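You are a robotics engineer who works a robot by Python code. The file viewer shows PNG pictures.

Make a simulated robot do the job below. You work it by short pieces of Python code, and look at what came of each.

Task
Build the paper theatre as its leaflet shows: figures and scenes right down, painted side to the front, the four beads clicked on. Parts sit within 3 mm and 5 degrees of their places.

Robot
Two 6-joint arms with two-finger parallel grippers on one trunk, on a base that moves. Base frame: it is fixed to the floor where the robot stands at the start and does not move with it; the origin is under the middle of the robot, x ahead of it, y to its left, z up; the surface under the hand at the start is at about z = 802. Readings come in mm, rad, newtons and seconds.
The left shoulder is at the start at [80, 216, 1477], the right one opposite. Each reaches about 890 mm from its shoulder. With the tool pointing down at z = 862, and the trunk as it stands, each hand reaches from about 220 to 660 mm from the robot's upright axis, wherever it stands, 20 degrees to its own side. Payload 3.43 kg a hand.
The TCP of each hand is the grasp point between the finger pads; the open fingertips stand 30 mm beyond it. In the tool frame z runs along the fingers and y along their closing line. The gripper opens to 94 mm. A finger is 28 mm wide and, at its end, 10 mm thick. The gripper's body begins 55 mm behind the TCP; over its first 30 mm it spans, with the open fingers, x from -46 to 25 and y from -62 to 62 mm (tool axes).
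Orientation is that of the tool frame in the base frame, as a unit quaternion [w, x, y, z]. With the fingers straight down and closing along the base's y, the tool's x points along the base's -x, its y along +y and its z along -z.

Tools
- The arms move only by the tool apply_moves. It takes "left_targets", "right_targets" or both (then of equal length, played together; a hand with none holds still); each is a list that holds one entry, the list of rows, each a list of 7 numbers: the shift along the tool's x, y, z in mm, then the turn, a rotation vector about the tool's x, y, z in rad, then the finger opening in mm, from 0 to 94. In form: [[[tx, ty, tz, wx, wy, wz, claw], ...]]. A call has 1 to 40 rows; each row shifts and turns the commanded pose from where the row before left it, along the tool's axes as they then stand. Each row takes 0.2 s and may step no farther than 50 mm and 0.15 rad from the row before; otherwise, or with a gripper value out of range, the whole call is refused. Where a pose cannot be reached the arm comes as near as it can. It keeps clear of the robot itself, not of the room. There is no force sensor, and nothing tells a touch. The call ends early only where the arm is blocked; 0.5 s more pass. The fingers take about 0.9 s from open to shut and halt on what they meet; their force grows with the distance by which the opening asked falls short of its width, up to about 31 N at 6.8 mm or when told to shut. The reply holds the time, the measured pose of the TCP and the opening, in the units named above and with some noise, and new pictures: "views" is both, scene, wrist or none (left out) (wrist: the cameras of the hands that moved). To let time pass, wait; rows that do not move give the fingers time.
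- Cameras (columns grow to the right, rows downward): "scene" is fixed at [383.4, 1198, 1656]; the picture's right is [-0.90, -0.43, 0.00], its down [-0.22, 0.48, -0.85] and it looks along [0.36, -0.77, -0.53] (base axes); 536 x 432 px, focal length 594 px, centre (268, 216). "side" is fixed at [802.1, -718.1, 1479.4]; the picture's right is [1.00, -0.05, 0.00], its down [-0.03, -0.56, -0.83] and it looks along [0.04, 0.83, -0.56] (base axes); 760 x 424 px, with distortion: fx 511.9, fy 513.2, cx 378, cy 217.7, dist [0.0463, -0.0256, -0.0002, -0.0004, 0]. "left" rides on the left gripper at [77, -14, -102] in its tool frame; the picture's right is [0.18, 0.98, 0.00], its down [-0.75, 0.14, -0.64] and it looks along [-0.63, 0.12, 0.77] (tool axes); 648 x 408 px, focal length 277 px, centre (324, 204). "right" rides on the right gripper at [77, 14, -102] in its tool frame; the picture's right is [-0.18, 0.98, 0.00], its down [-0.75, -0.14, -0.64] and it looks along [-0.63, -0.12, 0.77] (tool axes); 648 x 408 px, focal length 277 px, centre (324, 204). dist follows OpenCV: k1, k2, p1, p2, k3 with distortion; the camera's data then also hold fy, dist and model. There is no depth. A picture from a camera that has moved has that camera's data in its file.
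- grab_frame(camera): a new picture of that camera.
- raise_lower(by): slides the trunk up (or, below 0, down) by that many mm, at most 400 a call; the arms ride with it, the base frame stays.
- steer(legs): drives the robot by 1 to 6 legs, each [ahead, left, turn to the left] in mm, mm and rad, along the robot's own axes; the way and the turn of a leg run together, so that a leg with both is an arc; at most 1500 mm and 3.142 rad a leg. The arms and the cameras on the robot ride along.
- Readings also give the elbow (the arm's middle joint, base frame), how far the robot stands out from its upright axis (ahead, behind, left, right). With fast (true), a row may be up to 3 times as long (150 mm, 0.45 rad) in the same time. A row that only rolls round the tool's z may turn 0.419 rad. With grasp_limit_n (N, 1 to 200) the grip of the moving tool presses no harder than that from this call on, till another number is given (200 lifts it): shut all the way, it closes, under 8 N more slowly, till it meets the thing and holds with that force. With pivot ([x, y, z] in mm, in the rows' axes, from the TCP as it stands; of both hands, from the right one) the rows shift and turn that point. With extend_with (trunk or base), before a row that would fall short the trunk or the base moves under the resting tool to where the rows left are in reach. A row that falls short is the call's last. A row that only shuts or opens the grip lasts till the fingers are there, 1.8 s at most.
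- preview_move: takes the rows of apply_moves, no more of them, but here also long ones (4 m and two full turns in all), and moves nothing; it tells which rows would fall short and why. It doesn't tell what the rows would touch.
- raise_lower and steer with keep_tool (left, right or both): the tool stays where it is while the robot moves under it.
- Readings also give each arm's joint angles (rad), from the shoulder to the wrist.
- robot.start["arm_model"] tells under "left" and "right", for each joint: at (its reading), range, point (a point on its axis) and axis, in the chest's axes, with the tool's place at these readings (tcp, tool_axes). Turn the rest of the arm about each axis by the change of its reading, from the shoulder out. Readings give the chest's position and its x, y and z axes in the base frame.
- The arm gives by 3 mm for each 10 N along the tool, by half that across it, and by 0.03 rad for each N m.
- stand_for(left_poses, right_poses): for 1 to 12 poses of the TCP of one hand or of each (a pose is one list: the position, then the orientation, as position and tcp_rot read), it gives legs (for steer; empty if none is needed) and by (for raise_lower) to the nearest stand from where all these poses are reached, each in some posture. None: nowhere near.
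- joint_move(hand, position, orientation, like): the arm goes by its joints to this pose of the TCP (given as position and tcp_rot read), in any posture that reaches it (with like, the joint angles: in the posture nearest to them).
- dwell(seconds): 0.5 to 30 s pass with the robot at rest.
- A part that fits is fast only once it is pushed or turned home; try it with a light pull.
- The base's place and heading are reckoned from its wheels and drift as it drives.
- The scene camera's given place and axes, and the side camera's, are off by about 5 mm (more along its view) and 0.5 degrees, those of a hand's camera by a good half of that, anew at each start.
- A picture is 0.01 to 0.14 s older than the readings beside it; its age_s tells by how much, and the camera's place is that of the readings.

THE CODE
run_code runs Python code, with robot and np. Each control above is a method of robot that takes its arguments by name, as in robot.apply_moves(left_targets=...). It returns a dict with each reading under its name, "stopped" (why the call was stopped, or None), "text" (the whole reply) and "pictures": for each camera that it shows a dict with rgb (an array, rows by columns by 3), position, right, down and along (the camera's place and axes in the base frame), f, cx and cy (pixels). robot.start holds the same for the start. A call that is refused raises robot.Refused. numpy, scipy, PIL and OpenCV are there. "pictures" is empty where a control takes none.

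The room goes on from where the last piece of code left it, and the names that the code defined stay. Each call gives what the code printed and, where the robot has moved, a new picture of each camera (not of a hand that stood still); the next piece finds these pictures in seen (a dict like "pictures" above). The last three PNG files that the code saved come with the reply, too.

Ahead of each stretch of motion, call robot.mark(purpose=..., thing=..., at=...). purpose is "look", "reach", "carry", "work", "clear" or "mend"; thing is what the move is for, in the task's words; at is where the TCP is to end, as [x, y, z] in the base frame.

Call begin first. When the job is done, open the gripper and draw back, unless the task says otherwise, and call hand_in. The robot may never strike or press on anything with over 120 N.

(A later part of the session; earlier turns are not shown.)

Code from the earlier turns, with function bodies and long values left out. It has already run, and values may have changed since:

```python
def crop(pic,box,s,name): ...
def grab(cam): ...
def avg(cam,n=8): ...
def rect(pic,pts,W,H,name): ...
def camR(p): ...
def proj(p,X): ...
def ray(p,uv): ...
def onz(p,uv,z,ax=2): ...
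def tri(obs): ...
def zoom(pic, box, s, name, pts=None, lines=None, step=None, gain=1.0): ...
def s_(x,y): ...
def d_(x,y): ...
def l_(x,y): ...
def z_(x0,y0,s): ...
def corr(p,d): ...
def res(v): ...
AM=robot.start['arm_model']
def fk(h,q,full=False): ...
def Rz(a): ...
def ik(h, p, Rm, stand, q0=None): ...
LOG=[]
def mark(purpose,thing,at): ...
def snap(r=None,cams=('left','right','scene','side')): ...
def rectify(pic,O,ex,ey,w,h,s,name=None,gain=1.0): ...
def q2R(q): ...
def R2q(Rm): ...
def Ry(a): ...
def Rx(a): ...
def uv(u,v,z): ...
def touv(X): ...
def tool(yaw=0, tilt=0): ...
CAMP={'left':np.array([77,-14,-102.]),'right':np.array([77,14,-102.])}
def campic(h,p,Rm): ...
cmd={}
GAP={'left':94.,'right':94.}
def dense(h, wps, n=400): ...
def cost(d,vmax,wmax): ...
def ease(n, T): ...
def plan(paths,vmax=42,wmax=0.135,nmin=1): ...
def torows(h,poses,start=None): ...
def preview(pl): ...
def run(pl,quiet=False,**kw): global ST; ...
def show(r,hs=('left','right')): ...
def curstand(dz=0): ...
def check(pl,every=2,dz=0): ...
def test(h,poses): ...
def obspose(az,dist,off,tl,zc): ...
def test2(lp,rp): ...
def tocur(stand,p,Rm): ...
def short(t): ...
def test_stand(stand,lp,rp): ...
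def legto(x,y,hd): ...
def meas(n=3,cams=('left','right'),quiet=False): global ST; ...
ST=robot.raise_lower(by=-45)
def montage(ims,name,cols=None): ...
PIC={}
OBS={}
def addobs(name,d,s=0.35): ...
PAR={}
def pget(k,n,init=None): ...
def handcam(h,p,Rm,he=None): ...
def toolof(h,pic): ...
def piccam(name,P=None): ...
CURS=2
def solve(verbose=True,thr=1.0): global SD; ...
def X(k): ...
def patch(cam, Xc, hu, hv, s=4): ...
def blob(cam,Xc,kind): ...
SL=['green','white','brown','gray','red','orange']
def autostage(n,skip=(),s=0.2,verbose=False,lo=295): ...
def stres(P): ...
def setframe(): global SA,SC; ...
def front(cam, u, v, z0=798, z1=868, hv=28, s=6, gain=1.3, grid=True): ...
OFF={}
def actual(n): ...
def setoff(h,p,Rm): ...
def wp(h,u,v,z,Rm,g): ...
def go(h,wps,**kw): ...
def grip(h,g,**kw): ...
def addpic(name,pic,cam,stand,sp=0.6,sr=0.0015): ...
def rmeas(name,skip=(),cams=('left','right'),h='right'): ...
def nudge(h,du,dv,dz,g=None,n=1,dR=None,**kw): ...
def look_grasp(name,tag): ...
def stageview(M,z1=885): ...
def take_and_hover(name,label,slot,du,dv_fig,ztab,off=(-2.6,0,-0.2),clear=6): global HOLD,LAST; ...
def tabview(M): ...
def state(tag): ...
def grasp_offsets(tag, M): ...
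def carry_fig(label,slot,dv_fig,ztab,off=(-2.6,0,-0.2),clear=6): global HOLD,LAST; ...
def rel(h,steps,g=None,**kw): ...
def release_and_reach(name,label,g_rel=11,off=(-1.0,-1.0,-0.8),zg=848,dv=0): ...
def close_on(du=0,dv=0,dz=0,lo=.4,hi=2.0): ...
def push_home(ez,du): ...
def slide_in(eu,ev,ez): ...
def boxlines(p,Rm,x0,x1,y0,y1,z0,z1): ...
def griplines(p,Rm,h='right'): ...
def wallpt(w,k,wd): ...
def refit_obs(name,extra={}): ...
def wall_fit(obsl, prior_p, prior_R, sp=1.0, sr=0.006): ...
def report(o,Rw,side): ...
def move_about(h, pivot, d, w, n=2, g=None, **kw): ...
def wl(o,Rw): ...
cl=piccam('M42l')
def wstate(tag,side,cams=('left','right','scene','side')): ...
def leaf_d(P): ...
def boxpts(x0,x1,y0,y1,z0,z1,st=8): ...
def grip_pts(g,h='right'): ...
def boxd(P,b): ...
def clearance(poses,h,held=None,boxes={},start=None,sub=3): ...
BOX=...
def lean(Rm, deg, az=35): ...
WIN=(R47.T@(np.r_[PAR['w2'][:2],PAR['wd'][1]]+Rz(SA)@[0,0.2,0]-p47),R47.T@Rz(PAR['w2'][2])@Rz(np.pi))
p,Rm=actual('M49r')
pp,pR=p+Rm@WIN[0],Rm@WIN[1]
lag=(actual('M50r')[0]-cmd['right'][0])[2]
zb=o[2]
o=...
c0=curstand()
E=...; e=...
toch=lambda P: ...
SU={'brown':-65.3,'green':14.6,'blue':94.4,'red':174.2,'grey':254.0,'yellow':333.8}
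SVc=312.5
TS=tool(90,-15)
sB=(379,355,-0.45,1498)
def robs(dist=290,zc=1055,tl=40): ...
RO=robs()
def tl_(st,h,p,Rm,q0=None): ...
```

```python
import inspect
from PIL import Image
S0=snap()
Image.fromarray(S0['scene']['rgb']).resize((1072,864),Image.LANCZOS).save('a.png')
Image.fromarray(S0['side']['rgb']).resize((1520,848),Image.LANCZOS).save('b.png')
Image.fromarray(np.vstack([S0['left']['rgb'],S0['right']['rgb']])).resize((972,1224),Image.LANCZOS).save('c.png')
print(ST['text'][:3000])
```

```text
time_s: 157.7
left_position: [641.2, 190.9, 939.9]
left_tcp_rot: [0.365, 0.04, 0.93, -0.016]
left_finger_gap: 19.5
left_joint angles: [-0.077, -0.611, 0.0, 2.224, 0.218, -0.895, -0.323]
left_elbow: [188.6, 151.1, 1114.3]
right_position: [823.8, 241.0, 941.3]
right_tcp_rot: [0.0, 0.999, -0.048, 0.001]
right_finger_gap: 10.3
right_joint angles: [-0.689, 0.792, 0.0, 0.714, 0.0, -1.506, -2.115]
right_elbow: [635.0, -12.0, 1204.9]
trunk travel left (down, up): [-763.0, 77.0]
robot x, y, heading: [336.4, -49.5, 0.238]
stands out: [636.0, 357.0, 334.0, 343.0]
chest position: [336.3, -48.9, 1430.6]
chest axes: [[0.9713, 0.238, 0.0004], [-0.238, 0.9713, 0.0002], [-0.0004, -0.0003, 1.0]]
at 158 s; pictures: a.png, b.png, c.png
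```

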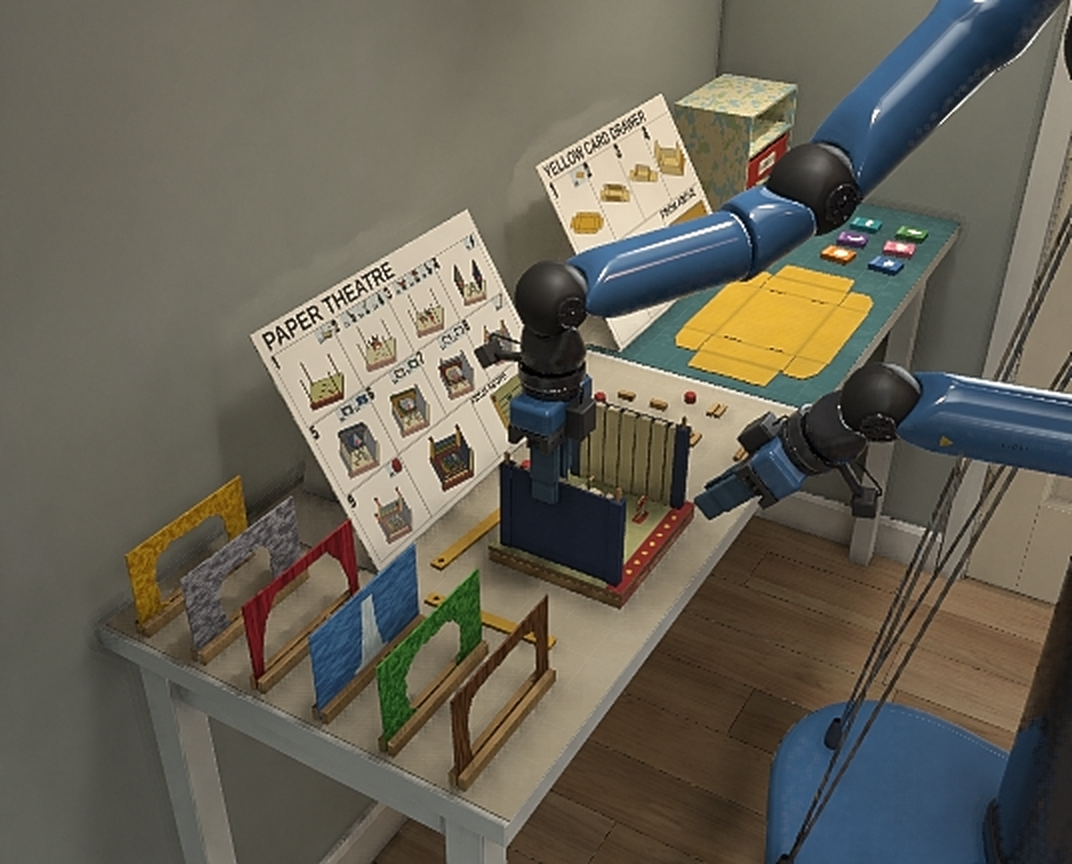

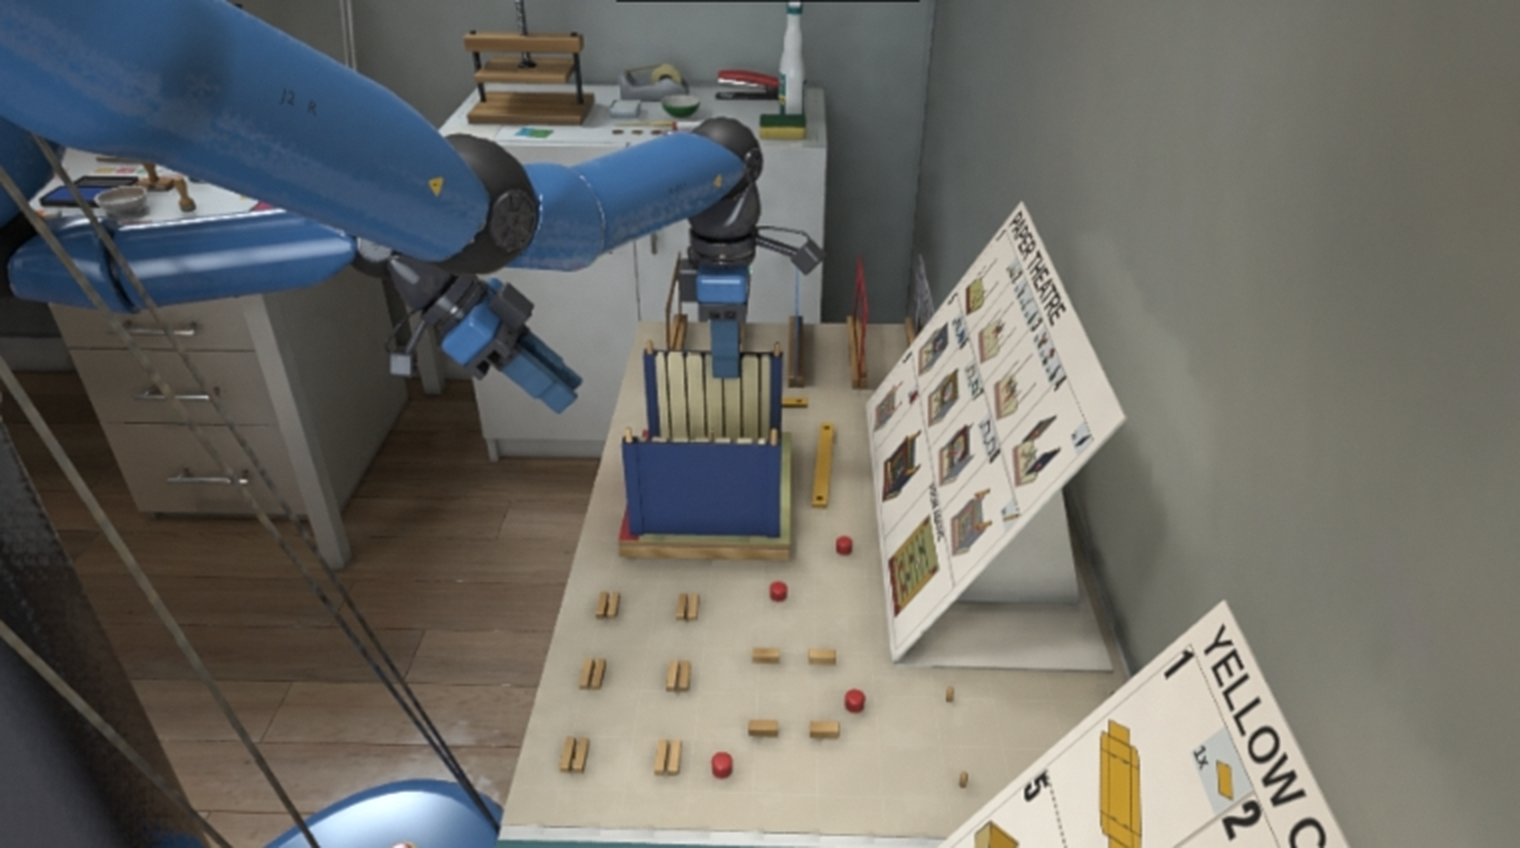

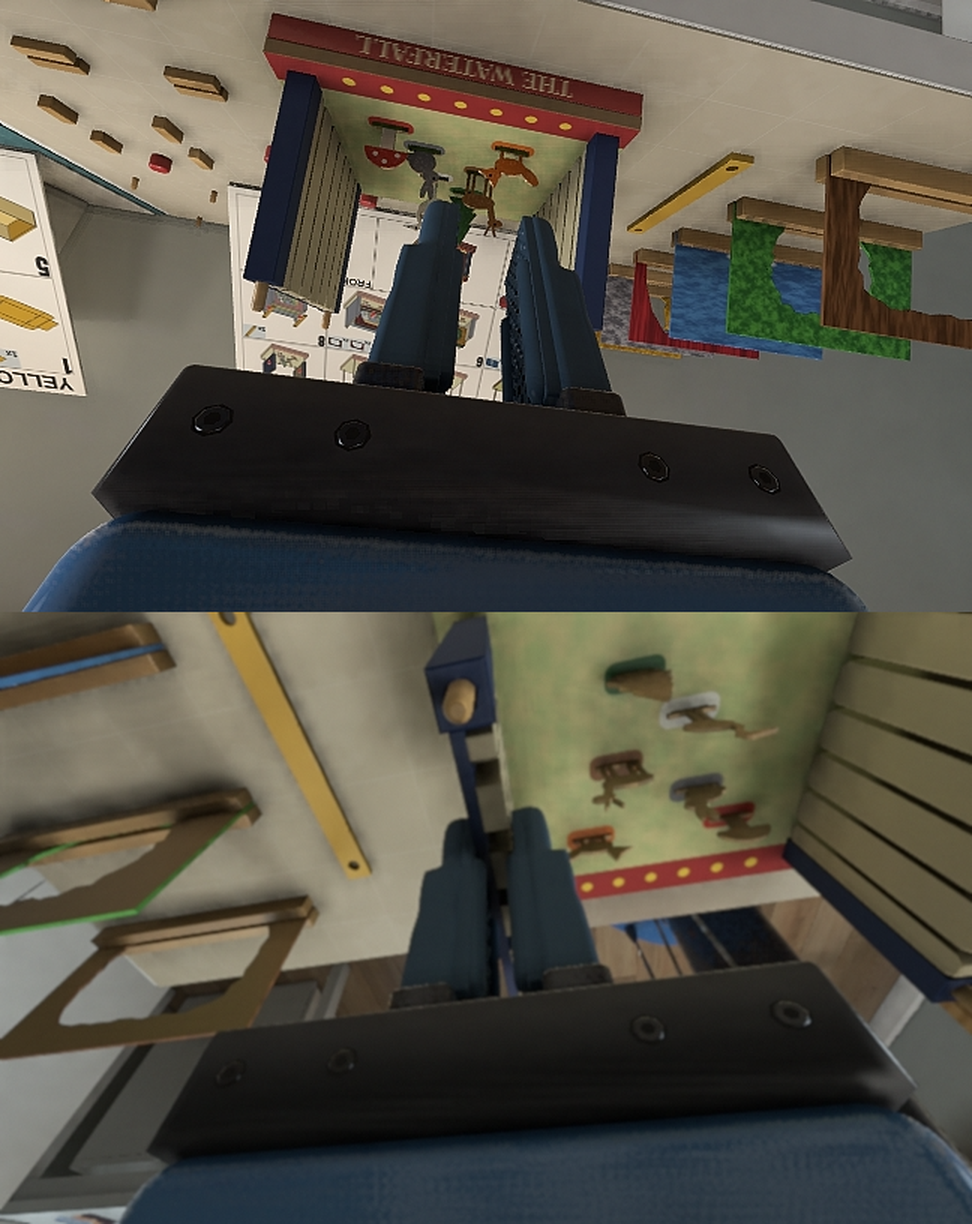

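```python
cD=piccam('D'); cS=piccam('S')
cD['rgb']=S0['side']['rgb']; cS['rgb']=S0['scene']['rgb']
for nm,px in [('desk leg',(340/2,566/2)),('desk leg2',(352/2,560/2)),('drawer corner',(145/2,515/2)),('cabinet',(490/2,462/2)),('cab2',(600/2,458/2)),('base edge',(498/2,815/2)),('base edge2',(420/2,778/2))]:
    print(nm,onz(cD,px,0))
print('desk top corner',onz(cD,(262/2,210/2),760))
RO=robs(); print(touv(RO[0]))
def sp(u,v,z,Rm=TS): return (uv(u,v,z),Rm)
for nm,lp in [('blue',[sp(92,311.5,990),sp(92,311.5,920),sp(92,311.5,1040),sp(50,175,1060),sp(50,0,1060),sp(50,0,941)]),
              ('brown',[sp(-67,311.5,990),sp(-67,311.5,920),sp(-67,311.5,1040),sp(-30,175,1060),sp(-30,0,1060),sp(-30,0,941)]),
              ('red',[sp(172,311.5,990),sp(172,311.5,920),sp(172,311.5,1040),sp(-50,175,1060),sp(-50,0,1060),sp(-50,0,941)]),
              ('grey',[sp(252,311.5,990),sp(252,311.5,920),sp(252,311.5,1040),sp(30,175,1060),sp(30,0,1060),sp(30,0,941)]),
              ('yellow',[sp(332,311.5,990),sp(332,311.5,920),sp(332,311.5,1040),sp(-10,175,1060),sp(-10,0,1060),sp(-10,0,941)])]:
    q=np.array(ST['left_joint angles'],float)
    print(nm)
    for p,Rm in lp:
        q,e=ik('left',p,Rm,sB,q); print('  ',touv(p),q,round(e,1),fk('left',q,True)[2][3])
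q,e=ik('right',*RO,sB,np.array(ST['right_joint angles'],float)); print(q,e,fk('right',q,True)[2][3])
print(AM['left']['range'])
```

```text
desk leg [   2.34 1010.48    0.  ]
desk leg2 [  22.68 1028.56    0.  ]
drawer corner [-485.16 1217.09    0.  ]
cabinet [ 262.79 1376.84    0.  ]
cab2 [ 531.93 1377.      0.  ]
base edge [433.41 366.77   0.  ]
base edge2 [289.34 449.14   0.  ]
desk top corner [   8.06 1117.87  760.  ]
[-165.45  -14.   1026.36]
blue
   [ 92.  311.5 990. ] [ 0.45  0.09  0.    1.75  0.27 -1.85  1.55] 0.0 [ 140.7   244.93 -357.69]
   [ 92.  311.5 920. ] [ 0.45  0.08  0.    1.54  0.26 -1.64  1.5 ] 0.0 [ 138.14  243.7  -358.21]
   [  92.   311.5 1040. ] [ 0.45  0.12  0.    1.87  0.29 -2.    1.6 ] 0.0 [ 150.62  249.68 -355.43]
   [  50.  175. 1060.] [ 0.07  0.06  0.    2.01  0.27 -1.98  1.98] 0.0 [ 138.13  219.52 -359.28]
   [  50.   -0. 1060.] [-0.33  0.28  0.    1.72  0.21 -1.83  2.32] 0.0 [ 207.06  172.55 -338.27]
   [ 50.  -0. 941.] [-0.33  0.23  0.    1.41  0.2  -1.47  2.25] 0.0 [ 192.72  177.4  -343.9 ]
brown
   [-67.  311.5 990. ] [ 0.51 -0.35  0.    2.17  0.27 -1.85  1.49] 0.0 [   0.3   171.24 -352.51]
   [-67.  311.5 920. ] [ 0.51 -0.36  0.    1.96  0.26 -1.64  1.43] 0.0 [  -1.11  170.44 -352.09]
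   [ -67.   311.5 1040. ] [ 0.51 -0.32  0.    2.31  0.29 -2.01  1.54] 1.3 [   9.43  176.45 -355.05]
   [ -30.  175. 1060.] [-0.02 -0.14  0.    2.23  0.27 -1.97  2.06] 0.0 [  64.39  215.91 -363.72]
   [ -30.    0. 1060.] [-0.46  0.12  0.    1.93  0.19 -1.86  2.46] 0.0 [ 152.83  179.45 -354.76]
   [-30.   0. 941.] [-0.46  0.06  0.    1.62  0.18 -1.5   2.39] 0.0 [ 133.73  188.9  -359.  ]
red
   [172.  311.5 990. ] [ 0.43  0.31  0.    1.46  0.27 -1.77  1.55] 0.0 [ 211.14  276.21 -334.03]
   [172.  311.5 920. ] [ 0.43  0.31  0.    1.22  0.26 -1.56  1.49] 0.0 [ 213.48  277.29 -332.9 ]
   [ 172.   311.5 1040. ] [ 0.43  0.33  0.    1.58  0.28 -1.92  1.59] 0.0 [ 217.55  279.15 -330.88]
   [ -50.  175. 1060.] [-0.04 -0.2   0.    2.28  0.26 -1.96  2.09] 0.0 [  45.36  217.18 -362.42]
   [ -50.    0. 1060.] [-0.5   0.09  0.    1.97  0.18 -1.86  2.49] 0.0 [ 140.46  182.5  -357.38]
   [-50.   0. 941.] [-0.5   0.03  0.    1.67  0.17 -1.49  2.43] 0.0 [ 120.85  193.18 -360.99]
grey
   [252.  311.5 990. ] [ 0.42  0.56  0.    1.05  0.26 -1.63  1.52] 0.0 [ 284.61  307.32 -286.59]
   [252.  311.5 920. ] [ 0.42  0.63  0.    0.71  0.27 -1.36  1.45] 0.0 [ 301.16  314.73 -271.42]
   [ 252.   311.5 1040. ] [ 0.42  0.56  0.    1.21  0.27 -1.78  1.56] 0.0 [ 284.83  307.42 -286.4 ]
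   [  30.  175. 1060.] [ 0.05  0.01  0.    2.07  0.27 -1.98  2.  ] 0.0 [ 120.11  217.64 -361.77]
   [  30.   -0. 1060.] [-0.36  0.24  0.    1.78  0.2  -1.84  2.36] 0.0 [ 192.94  173.52 -343.38]
   [ 30.  -0. 941.] [-0.36  0.19  0.    1.47  0.2  -1.48  2.28] 0.0 [ 176.99  179.46 -348.9 ]
yellow
   [332.  311.5 990. ] [ 0.41  1.    0.    0.22  0.28 -1.23  1.43] 10.4 [ 378.15  345.99 -162.79]
   [332.  311.5 920. ] [ 0.41  0.91  0.    0.22  0.28 -1.09  1.4 ] 39.8 [ 363.31  338.62 -192.35]
   [ 332.   311.5 1040. ] [ 0.41  0.93  0.    0.54  0.26 -1.48  1.49] 0.0 [ 365.19  340.57 -188.26]
   [ -10.  175. 1060.] [ 0.01 -0.09  0.    2.18  0.27 -1.98  2.04] 0.0 [  83.22  215.69 -364.02]
   [ -10.   -0. 1060.] [-0.42  0.16  0.    1.88  0.19 -1.85  2.42] 0.0 [ 165.76  176.95 -351.57]
   [-10.  -0. 941.] [-0.42  0.1   0.    1.57  0.19 -1.49  2.35] 0.0 [ 147.43  185.19 -356.36]
[-0.75 -0.57  0.    2.29 -0.29 -1.08  0.45] 1.4742202069415227e-13 [ -39.81 -327.62 -325.15]
[[-1.8675, 1.8675], [-1.15192, 2.16421], [0.0, 0.0], [0.03491, 2.56563], [-2.86234, 2.86234], [-2.00713, 2.00713], [-3.00197, 3.00197]]
at 158 s; pictures: none, as the robot has not moved
```

```python
mark('clear','left side wall',uv(13.6,83,1010))
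p,Rm=cmd['right']
run({'right':[(p+[0,0,1.5],Rm,GAP['right']),(p+[0,0,1.5],Rm,24)]})
print(ST['right_finger_gap'])
if ST['right_finger_gap']>20:
    r=robot.raise_lower(by=67); ST=r; LOG.append(r)
    for h in cmd: cmd[h]=(cmd[h][0]+[0,0,67],cmd[h][1])
    show(r)
def rawpose(r,h): return np.array(r[h+'_position'],float),q2R(r[h+'_tcp_rot'])
LA=tocur(sB,uv(92,311.5,1000),TS); RA=tocur(sB,*RO)
print(touv(LA[0]),touv(RA[0]),curstand())
```

```text
right t 158.6 uvz [ 14.    82.85 938.4 ] meas-cmd [-1.55  0.87 -2.59] mrad [1. 1. 1.] gap 24.4 q [-0.69  0.79  0.    0.71  0.   -1.5  -2.12] chest 1432.2
24.4
left t 160.0 uvz [-162.99   16.39 1005.6 ] meas-cmd [ 1.95  2.07 -1.32] mrad [-1.  2. -0.] gap 19.5 q [-0.07 -0.61  0.    2.22  0.22 -0.89 -0.33] chest 1499.3
right t 160.0 uvz [  14.44   83.49 1006.8 ] meas-cmd [-1.11  1.52 -1.19] mrad [1. 1. 1.] gap 24.4 q [-0.69  0.79  0.    0.71 -0.   -1.5  -2.12] chest 1499.3
[-131.45  209.27 1001.3 ] [-122.69 -205.65 1027.66] (338.9, -48.5, np.float64(0.24029786688937776), 1499.3)
at 160 s; pictures: scene, right, left, side
```

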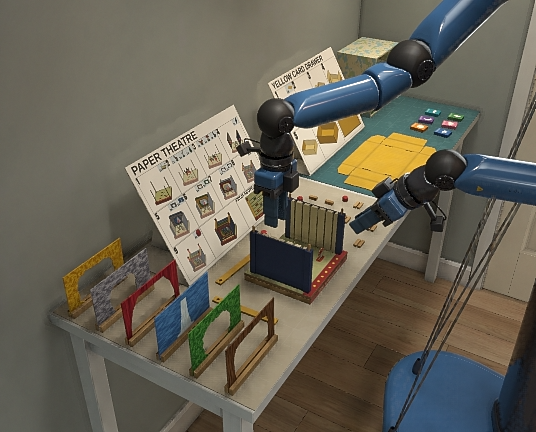

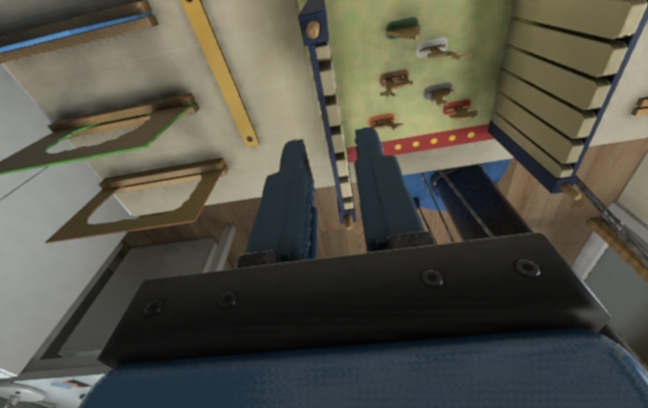

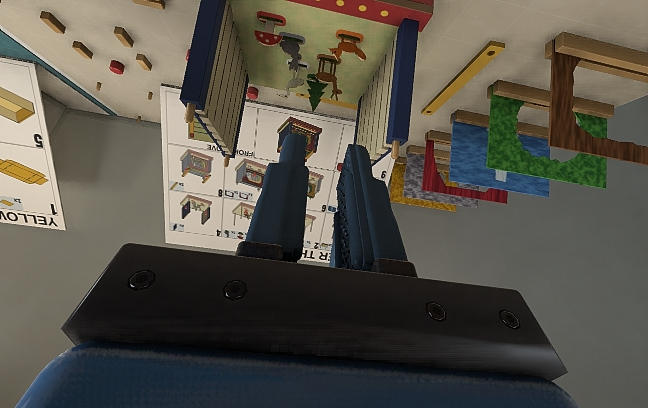

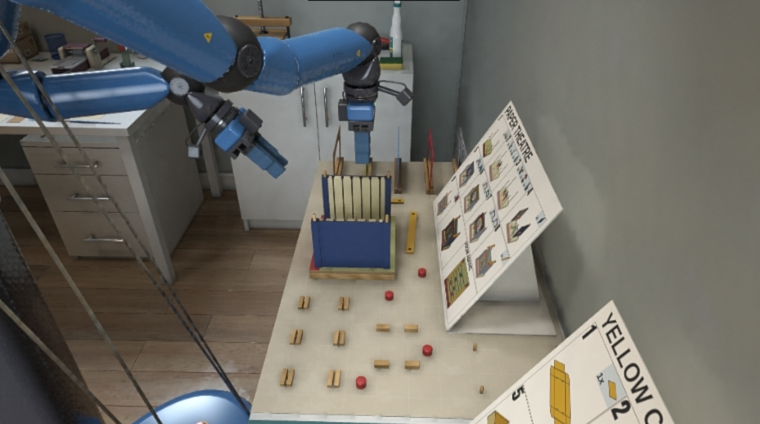

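```python
M52=meas(3,('left','right','scene','side'))
addpic('M52r',M52['right'],'right',CURS); addpic('M52l',M52['left'],'left',CURS)
LA=tocur(sB,uv(92,311.5,1000),TS); RA=tocur(sB,*RO)
pl=plan({'left':[(LA[0]-OFF['left'],LA[1],30)],'right':[(RA[0]-OFF['right'],RA[1],24)]},vmax=45,wmax=0.14)
print(len(pl['left'])); check(pl,3)
BOX['wallL']=(-75,75,76,90,820,948); BOX['scenes']=(-75,340,226,397,802,912)
for h in pl: clearance(pl[h],h,boxes={k:BOX[k] for k in ['wallR','wallL','scenes']})
print(preview(pl))
zoom(M52['right'],(270,0,400,240),5,'a.png',gain=1.3)
zoom(M52['left'],(380,20,648,230),4,'b.png',gain=1.3)
```

```text
left uvz [-162.54   15.59 1005.63] meas-cmd [ 2.39  1.28 -1.29] mrad [-1.6  3.  -1.5] sd [0.57 0.73 0.21] gap 19.5 chest 1499.3
right uvz [  14.69   82.86 1006.66] meas-cmd [-0.86  0.89 -1.33] mrad [1.3 0.8 0.6] sd [0.39 0.52 0.41] gap 24.4 chest 1499.3
19
left 0 [-163.65   22.4  1006.69] tip [-143.6    23.09  984.37] q [-0.06 -0.61  0.    2.23  0.2  -0.91 -0.24] err 0.0 elb [ -96.45  227.02 -318.46]
left 3 [-157.99   57.94 1005.68] tip [-140.61   60.61  981.38] q [ 0.02 -0.52  0.    2.22  0.13 -1.09  0.11] err 0.0 elb [ -68.01  212.39 -332.77]
left 6 [-153.12   88.55 1004.82] tip [-139.02   91.79  978.54] q [ 0.1  -0.41  0.    2.2   0.1  -1.29  0.45] err 0.0 elb [ -30.56  204.95 -346.81]
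left 9 [-148.55  117.29 1004.01] tip [-137.83  119.61  976.09] q [ 0.18 -0.29  0.    2.14  0.11 -1.5   0.76] err 0.0 elb [  13.45  203.72 -357.78]
left 12 [-143.9   146.55 1003.18] tip [-136.13  146.61  974.21] q [ 0.27 -0.16  0.    2.05  0.15 -1.67  1.05] err 0.0 elb [  60.21  210.28 -363.48]
left 15 [-138.75  178.92 1002.27] tip [-133.04  175.72  972.99] q [ 0.37 -0.02  0.    1.92  0.21 -1.81  1.34] err 0.0 elb [ 106.25  225.98 -362.92]
left 18 [-134.22  207.4  1001.46] tip [-129.27  201.41  972.49] q [ 0.45  0.08  0.    1.79  0.27 -1.88  1.56] err 0.0 elb [ 139.45  244.47 -357.94]
right 0 [   9.71   69.58 1008.84] tip [  9.48  70.42 978.85] q [-0.68  0.7   0.    0.88  0.02 -1.56 -2.05] err 0.0 elb [ 283.84  -51.32 -252.74]
right 3 [ -15.58   15.97 1012.49] tip [-16.13  21.26 982.97] q [-0.63  0.41  0.    1.37  0.12 -1.65 -1.69] err 0.0 elb [ 224.67 -110.53 -316.96]
right 6 [ -37.    -29.45 1015.58] tip [-36.12 -20.02 987.12] q [-0.59  0.19  0.    1.68  0.17 -1.6  -1.32] err 0.0 elb [ 167.21 -157.34 -348.51]
right 9 [ -56.97  -71.81 1018.47] tip [-53.18 -59.29 991.47] q [-0.57 -0.01  0.    1.91  0.16 -1.47 -0.95] err 0.0 elb [ 106.58 -198.42 -362.63]
right 12 [ -77.36 -115.03 1021.42] tip [ -69.65 -101.    996.04] q [-0.58 -0.21  0.    2.08  0.08 -1.31 -0.53] err 0.0 elb [  45.34 -238.14 -361.72]
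right 15 [-100.15 -163.35 1024.71] tip [ -88.21 -149.65 1000.84] q [-0.64 -0.41  0.    2.21 -0.08 -1.15 -0.03] err 0.0 elb [  -9.9  -282.77 -346.42]
right 18 [-120.57 -206.65 1027.66] tip [-105.7  -194.38 1004.68] q [-0.74 -0.57  0.    2.29 -0.28 -1.08  0.43] err 0.0 elb [ -41.21 -325.61 -325.32]
{'hand/wallL': (55.5, 10)}
{'hand/wallR': (33.0, 9), 'hand/wallL': (30.4, 0)}
every row is in reach
at 162 s; pictures: scene, side, a.png, b.png
```

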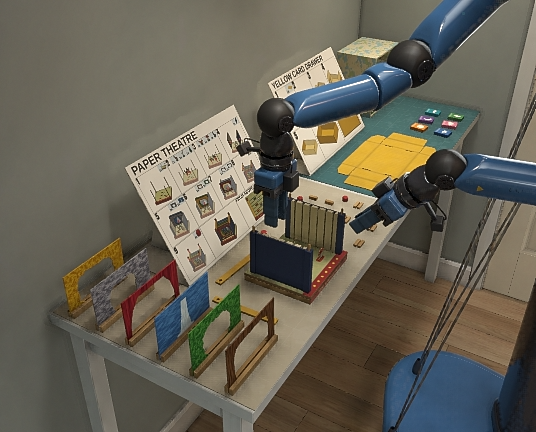

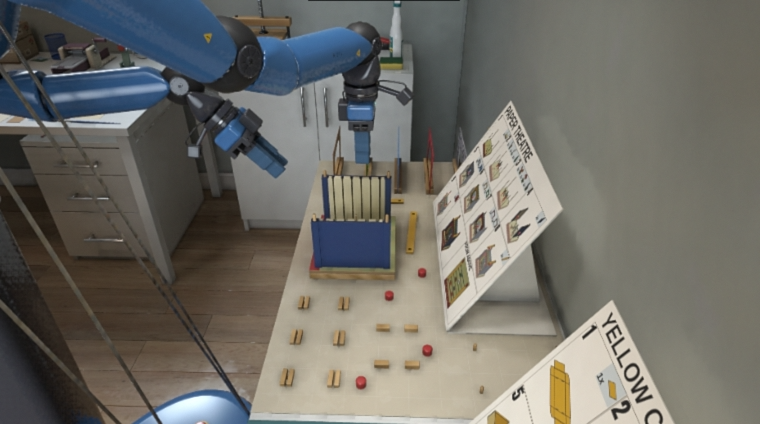

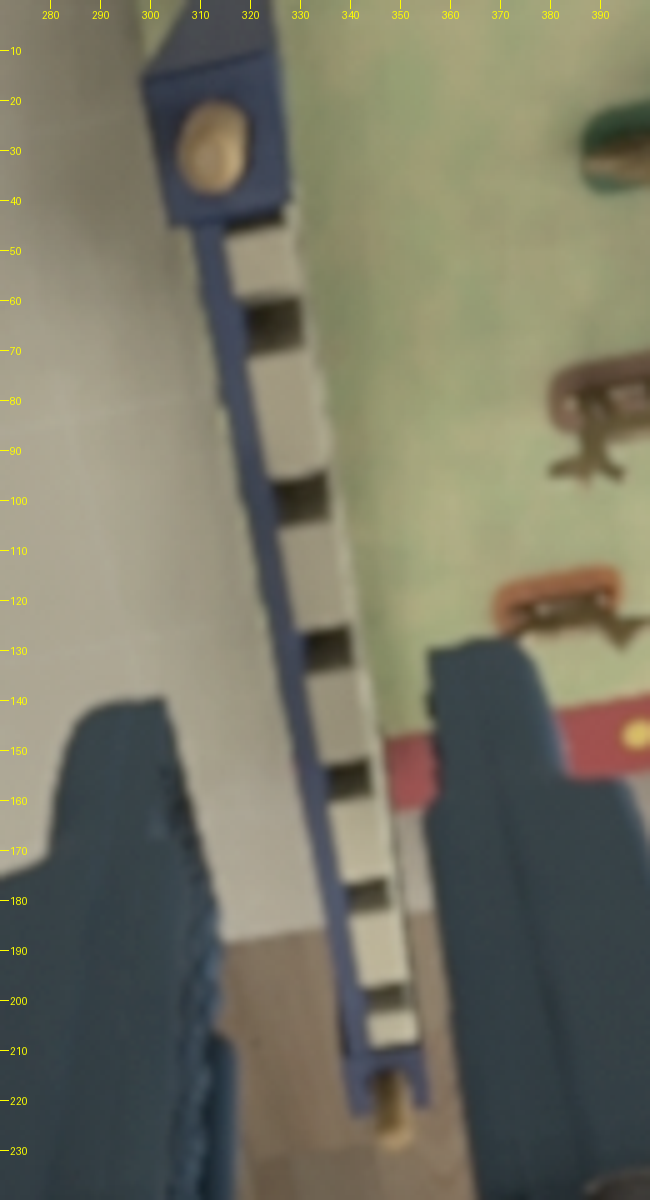

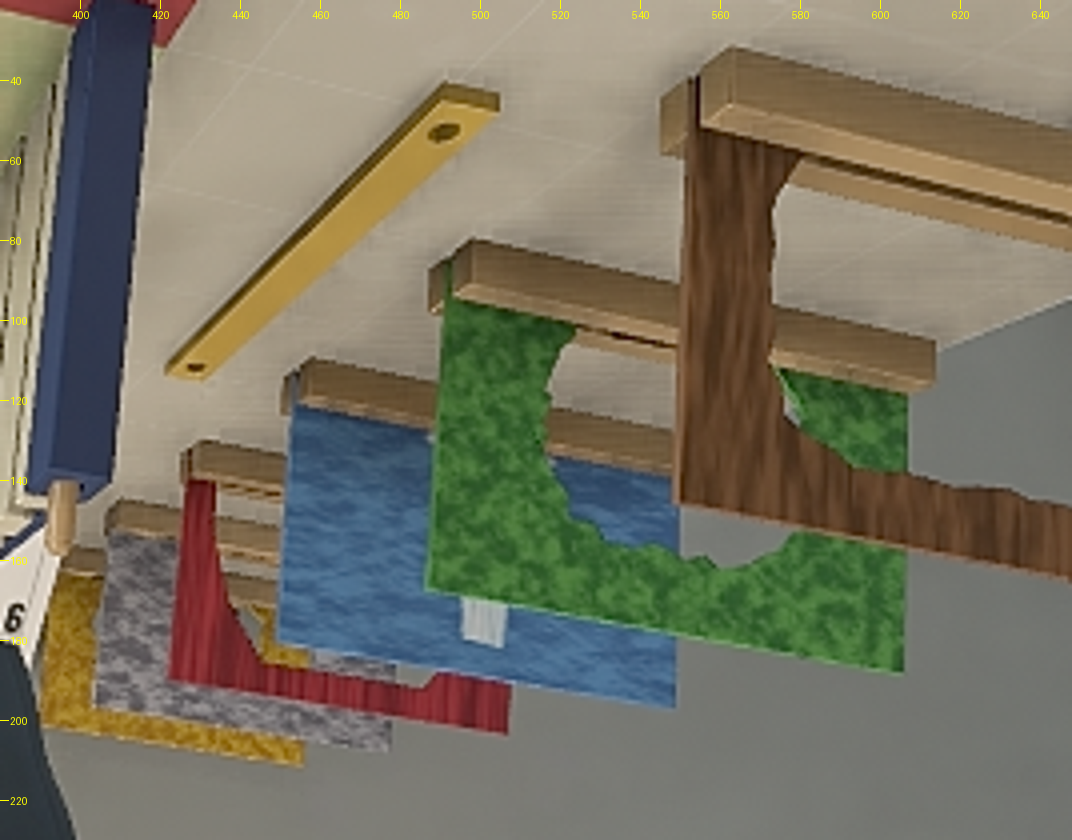

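```python
mark('reach','blue scene',uv(92,311.5,1000))
r=run(pl)
if not r['stopped']:
    leg=legto(379,355,-0.45); print(leg)
    # sweep check of both hands along the arc
    c0=curstand()
    for a in np.linspace(0,1,6):
        t=np.array(leg)*a; an=t[2]
        V=np.eye(2) if abs(an)<1e-4 else np.array([[np.sin(an)/an,-(1-np.cos(an))/an],[(1-np.cos(an))/an,np.sin(an)/an]])
        d=Rz(c0[2])@np.r_[V@t[:2],0]; s=np.array([c0[0],c0[1],0])+d
        print(round(a,1),s,[touv(s+Rz(an)@(cmd[h][0]-[c0[0],c0[1],0])) for h in cmd],'base u',touv(s)[0])
```

```text
left t 165.9 uvz [-131.77  211.04 1001.2 ] meas-cmd [ 2.45  3.64 -0.26] mrad [ 4. -1.  4.] gap 29.2 q [ 0.45  0.09  0.    1.77  0.27 -1.88  1.56] chest 1499.3
right t 165.9 uvz [-123.2  -208.29 1027.7 ] meas-cmd [-2.63 -1.63  0.04] mrad [ 4.  2. -4.] gap 24.4 q [-0.75 -0.57  0.    2.29 -0.28 -1.07  0.45] chest 1499.3
[-2.2265929089818775, 413.9705699194367, -0.6902978668893778]
0.0 [338.7 -48.8   0. ] [array([-134.22,  207.4 , 1001.46]), array([-120.57, -206.65, 1027.66])] base u -442.796436890826
0.2 [324.16  32.64   0.  ] [array([ -96.25,  240.32, 1001.46]), array([-139.71, -171.68, 1027.66])] base u -464.8513897100822
0.4 [320.97 115.31   0.  ] [array([ -54.11,  267.69, 1001.46]), array([-153.85, -134.4 , 1027.66])] base u -475.72316578032456
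0.6 [329.19 197.63   0.  ] [array([  -8.6 ,  289.01, 1001.46]), array([-162.73,  -95.53, 1027.66])] base u -475.2048731375121
0.8 [348.65 278.04   0.  ] [array([  39.41,  303.86, 1001.46]), array([-166.18,  -55.81, 1027.66])] base u -463.3063749891027
1.0 [379. 355.   0.] [array([  89.01,  311.96, 1001.46]), array([-164.12,  -15.99, 1027.66])] base u -440.2541020153425
at 166 s; pictures: scene, right, left, side
```

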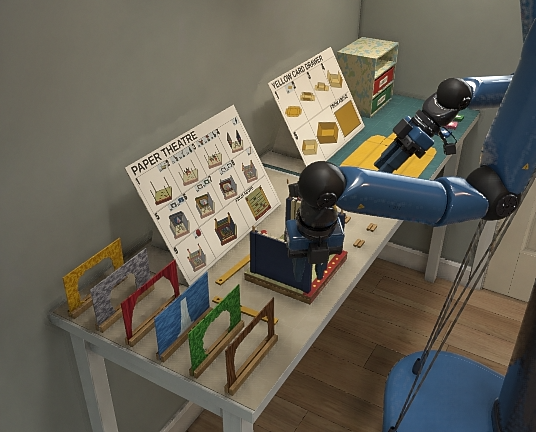

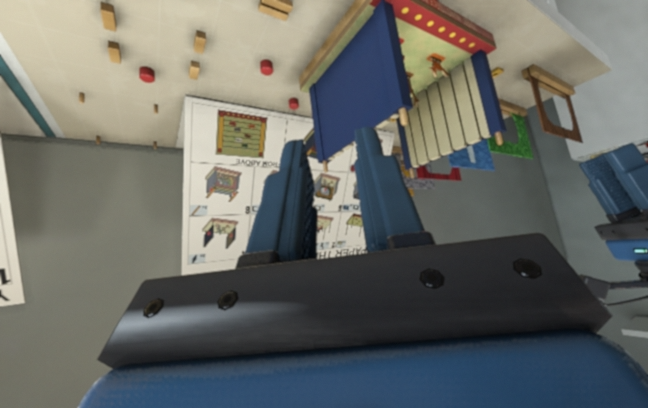

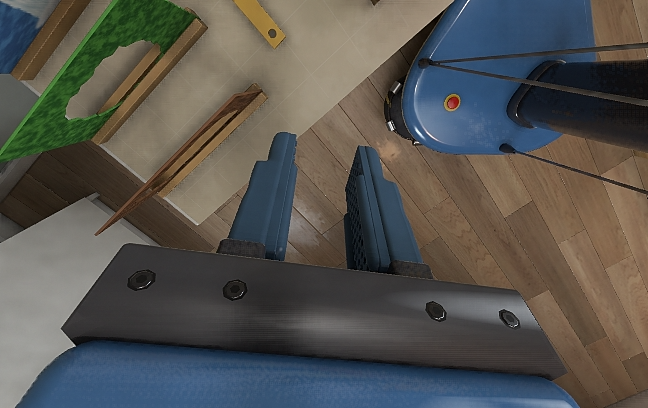

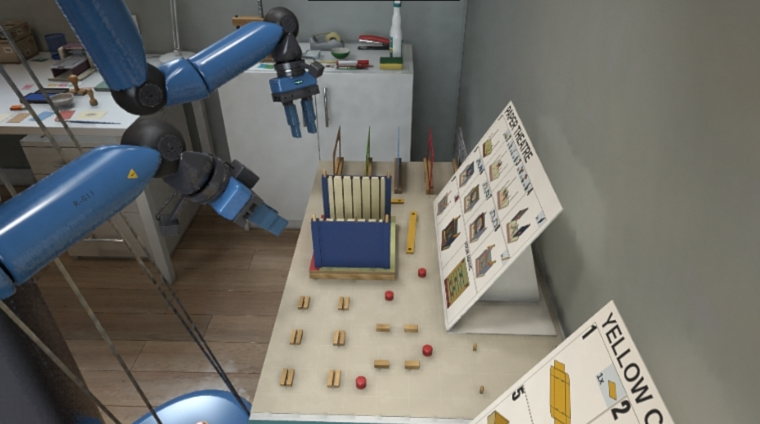

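```python
M53=meas(2,('left','right'))
addpic('M53r',M53['right'],'right',CURS); addpic('M53l',M53['left'],'left',CURS)
c0=curstand(); old={h:(cmd[h][0].copy(),cmd[h][1].copy()) for h in cmd}
leg=legto(379,355,-0.45)
r=robot.steer(legs=[leg]); ST=r; LOG.append(r)
print(r['stopped'],r['robot x, y, heading'],r['chest position'],curstand())
def restand(c0):
    c1=curstand(); Rc=Rz(c1[2]-c0[2])
    for h in cmd: cmd[h]=(Rc@(cmd[h][0]-[c0[0],c0[1],c0[3]])+[c1[0],c1[1],c1[3]],Rc@cmd[h][1])
restand(c0)
show(r)
```

```text
left uvz [-131.05  210.16 1001.28] meas-cmd [ 3.17  2.76 -0.19] mrad [1.9 0.8 2.3] sd [0.54 0.84 0.18] gap 29.2 chest 1499.3
right uvz [-122.82 -207.54 1026.94] meas-cmd [-2.25 -0.89 -0.71] mrad [ 2.7  1.  -3.9] sd [0.35 0.5  0.71] gap 24.4 chest 1499.3
None [373.3, 347.4, -0.41] [372.8, 343.9, 1499.3] (372.8, 343.9, np.float64(-0.4137160135897406), 1499.3)
left t 170.1 uvz [  81.36  321.65 1002.8 ] meas-cmd [3.6  2.17 1.34] mrad [ 4. -2.  0.] gap 29.2 q [ 0.45  0.09  0.    1.78  0.27 -1.88  1.56] chest 1499.3
right t 170.1 uvz [-164.7   -15.81 1028.  ] meas-cmd [-1.39  1.62  0.34] mrad [ 5. -2. -3.] gap 24.4 q [-0.75 -0.57  0.    2.29 -0.28 -1.07  0.45] chest 1499.3
at 170 s; pictures: scene, right, left, side
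```

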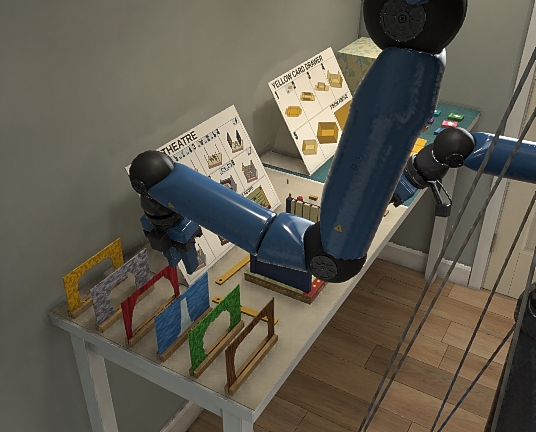

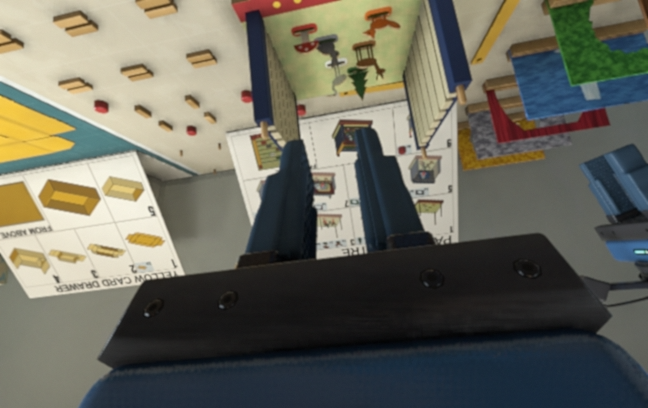

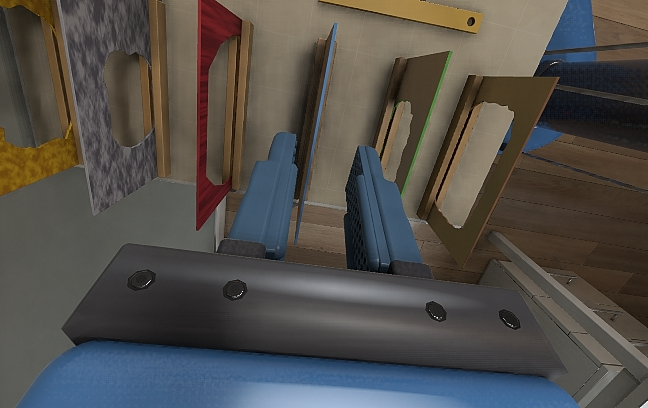

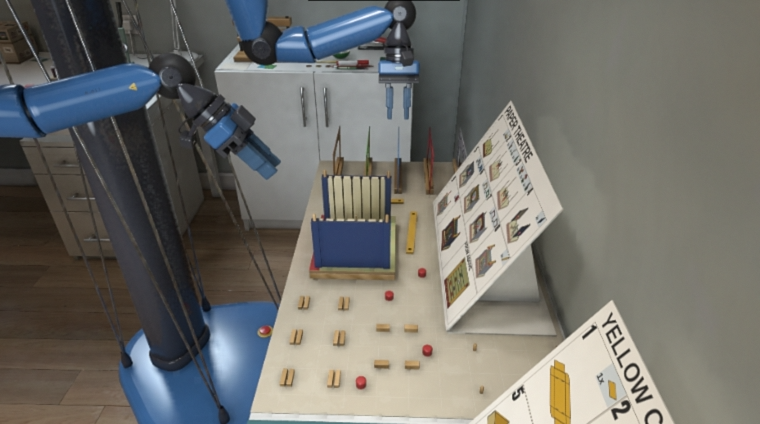

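```python
M54=meas(3,('left','right','scene','side'))
print({k:PIC[k]['stand'] for k in ['S','D','M52l']}, PAR['st_0'],PAR['st_1'])
for k in ['br_L','br_R','gn_L','gn_R','bl_L','rd_L','rd_R','gy_L','railB_h1','railB_h2','top_FL','top_FR','top_BL','top_BR']: print(k,touv(X(k)),[n for (n,kk) in OBS if kk==k][:8])
addpic('M54l',M54['left'],'left',2); addpic('M54r',M54['right'],'right',2)
keys=['br_L','br_R','gn_L','gn_R','bl_L','rd_L','rd_R','gy_L','railB_h1','railB_h2']
zoom(piccam('M54l'),(290,0,580,280),4,'a.png',pts=[X(k) for k in keys],gain=1.3)
zoom(piccam('M54l'),(0,0,290,280),4,'b.png',pts=[X(k) for k in keys],gain=1.3)
zoom(piccam('M54r'),(220,0,648,200),3.5,'c.png',pts=[X(k) for k in keys+['top_FL','top_FR','top_BL','top_BR','dot0','dot1','bead1','bead2']],gain=1.3)
```

```text
left uvz [  83.62  322.6  1002.1 ] meas-cmd [5.85 3.12 0.63] mrad [ 2.8 -0.5  1.2] sd [0.34 0.47 0.31] gap 29.2 chest 1498.7
right uvz [-162.83  -14.63 1027.5 ] meas-cmd [ 0.47  2.81 -0.16] mrad [ 3.9  0.  -2.5] sd [0.47 0.43 0.06] gap 24.4 chest 1498.7
{'S': 0, 'D': 0, 'M52l': 2} [ 3.76 -2.04 -0.01] [ 0.56 -5.38 -0.01]
br_L [-67.61 394.4  910.57] ['S', 'D']
br_R [-66.81 228.53 911.56] ['S', 'D']
gn_L [ 12.5  394.51 910.58] ['S', 'D']
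gn_R [ 12.91 228.28 910.51] ['S', 'D']
bl_L [ 90.17 395.35 910.49] ['S', 'D']
rd_L [172.21 394.32 910.34] ['S', 'D']
rd_R [172.71 228.38 911.29] ['S', 'D']
gy_L [252.54 393.66 910.09] ['S', 'D']
railB_h1 [-41.82 185.68 807.32] ['D', 'L']
railB_h2 [ 94.21 190.53 807.76] ['D', 'L', 'S', 'M4l']
top_FL [-68.2   82.8  947.07] ['S', 'D', 'L']
top_FR [-68.32 -82.76 947.18] ['S', 'D', 'M4l', 'M30r', 'M31r', 'M32r', 'M33r']
top_BL [ 68.22  82.85 947.11] ['S', 'D']
top_BR [ 68.21 -82.8  947.01] ['S', 'D', 'M4l']
at 172 s; pictures: scene, side, a.png, b.png, c.png
```

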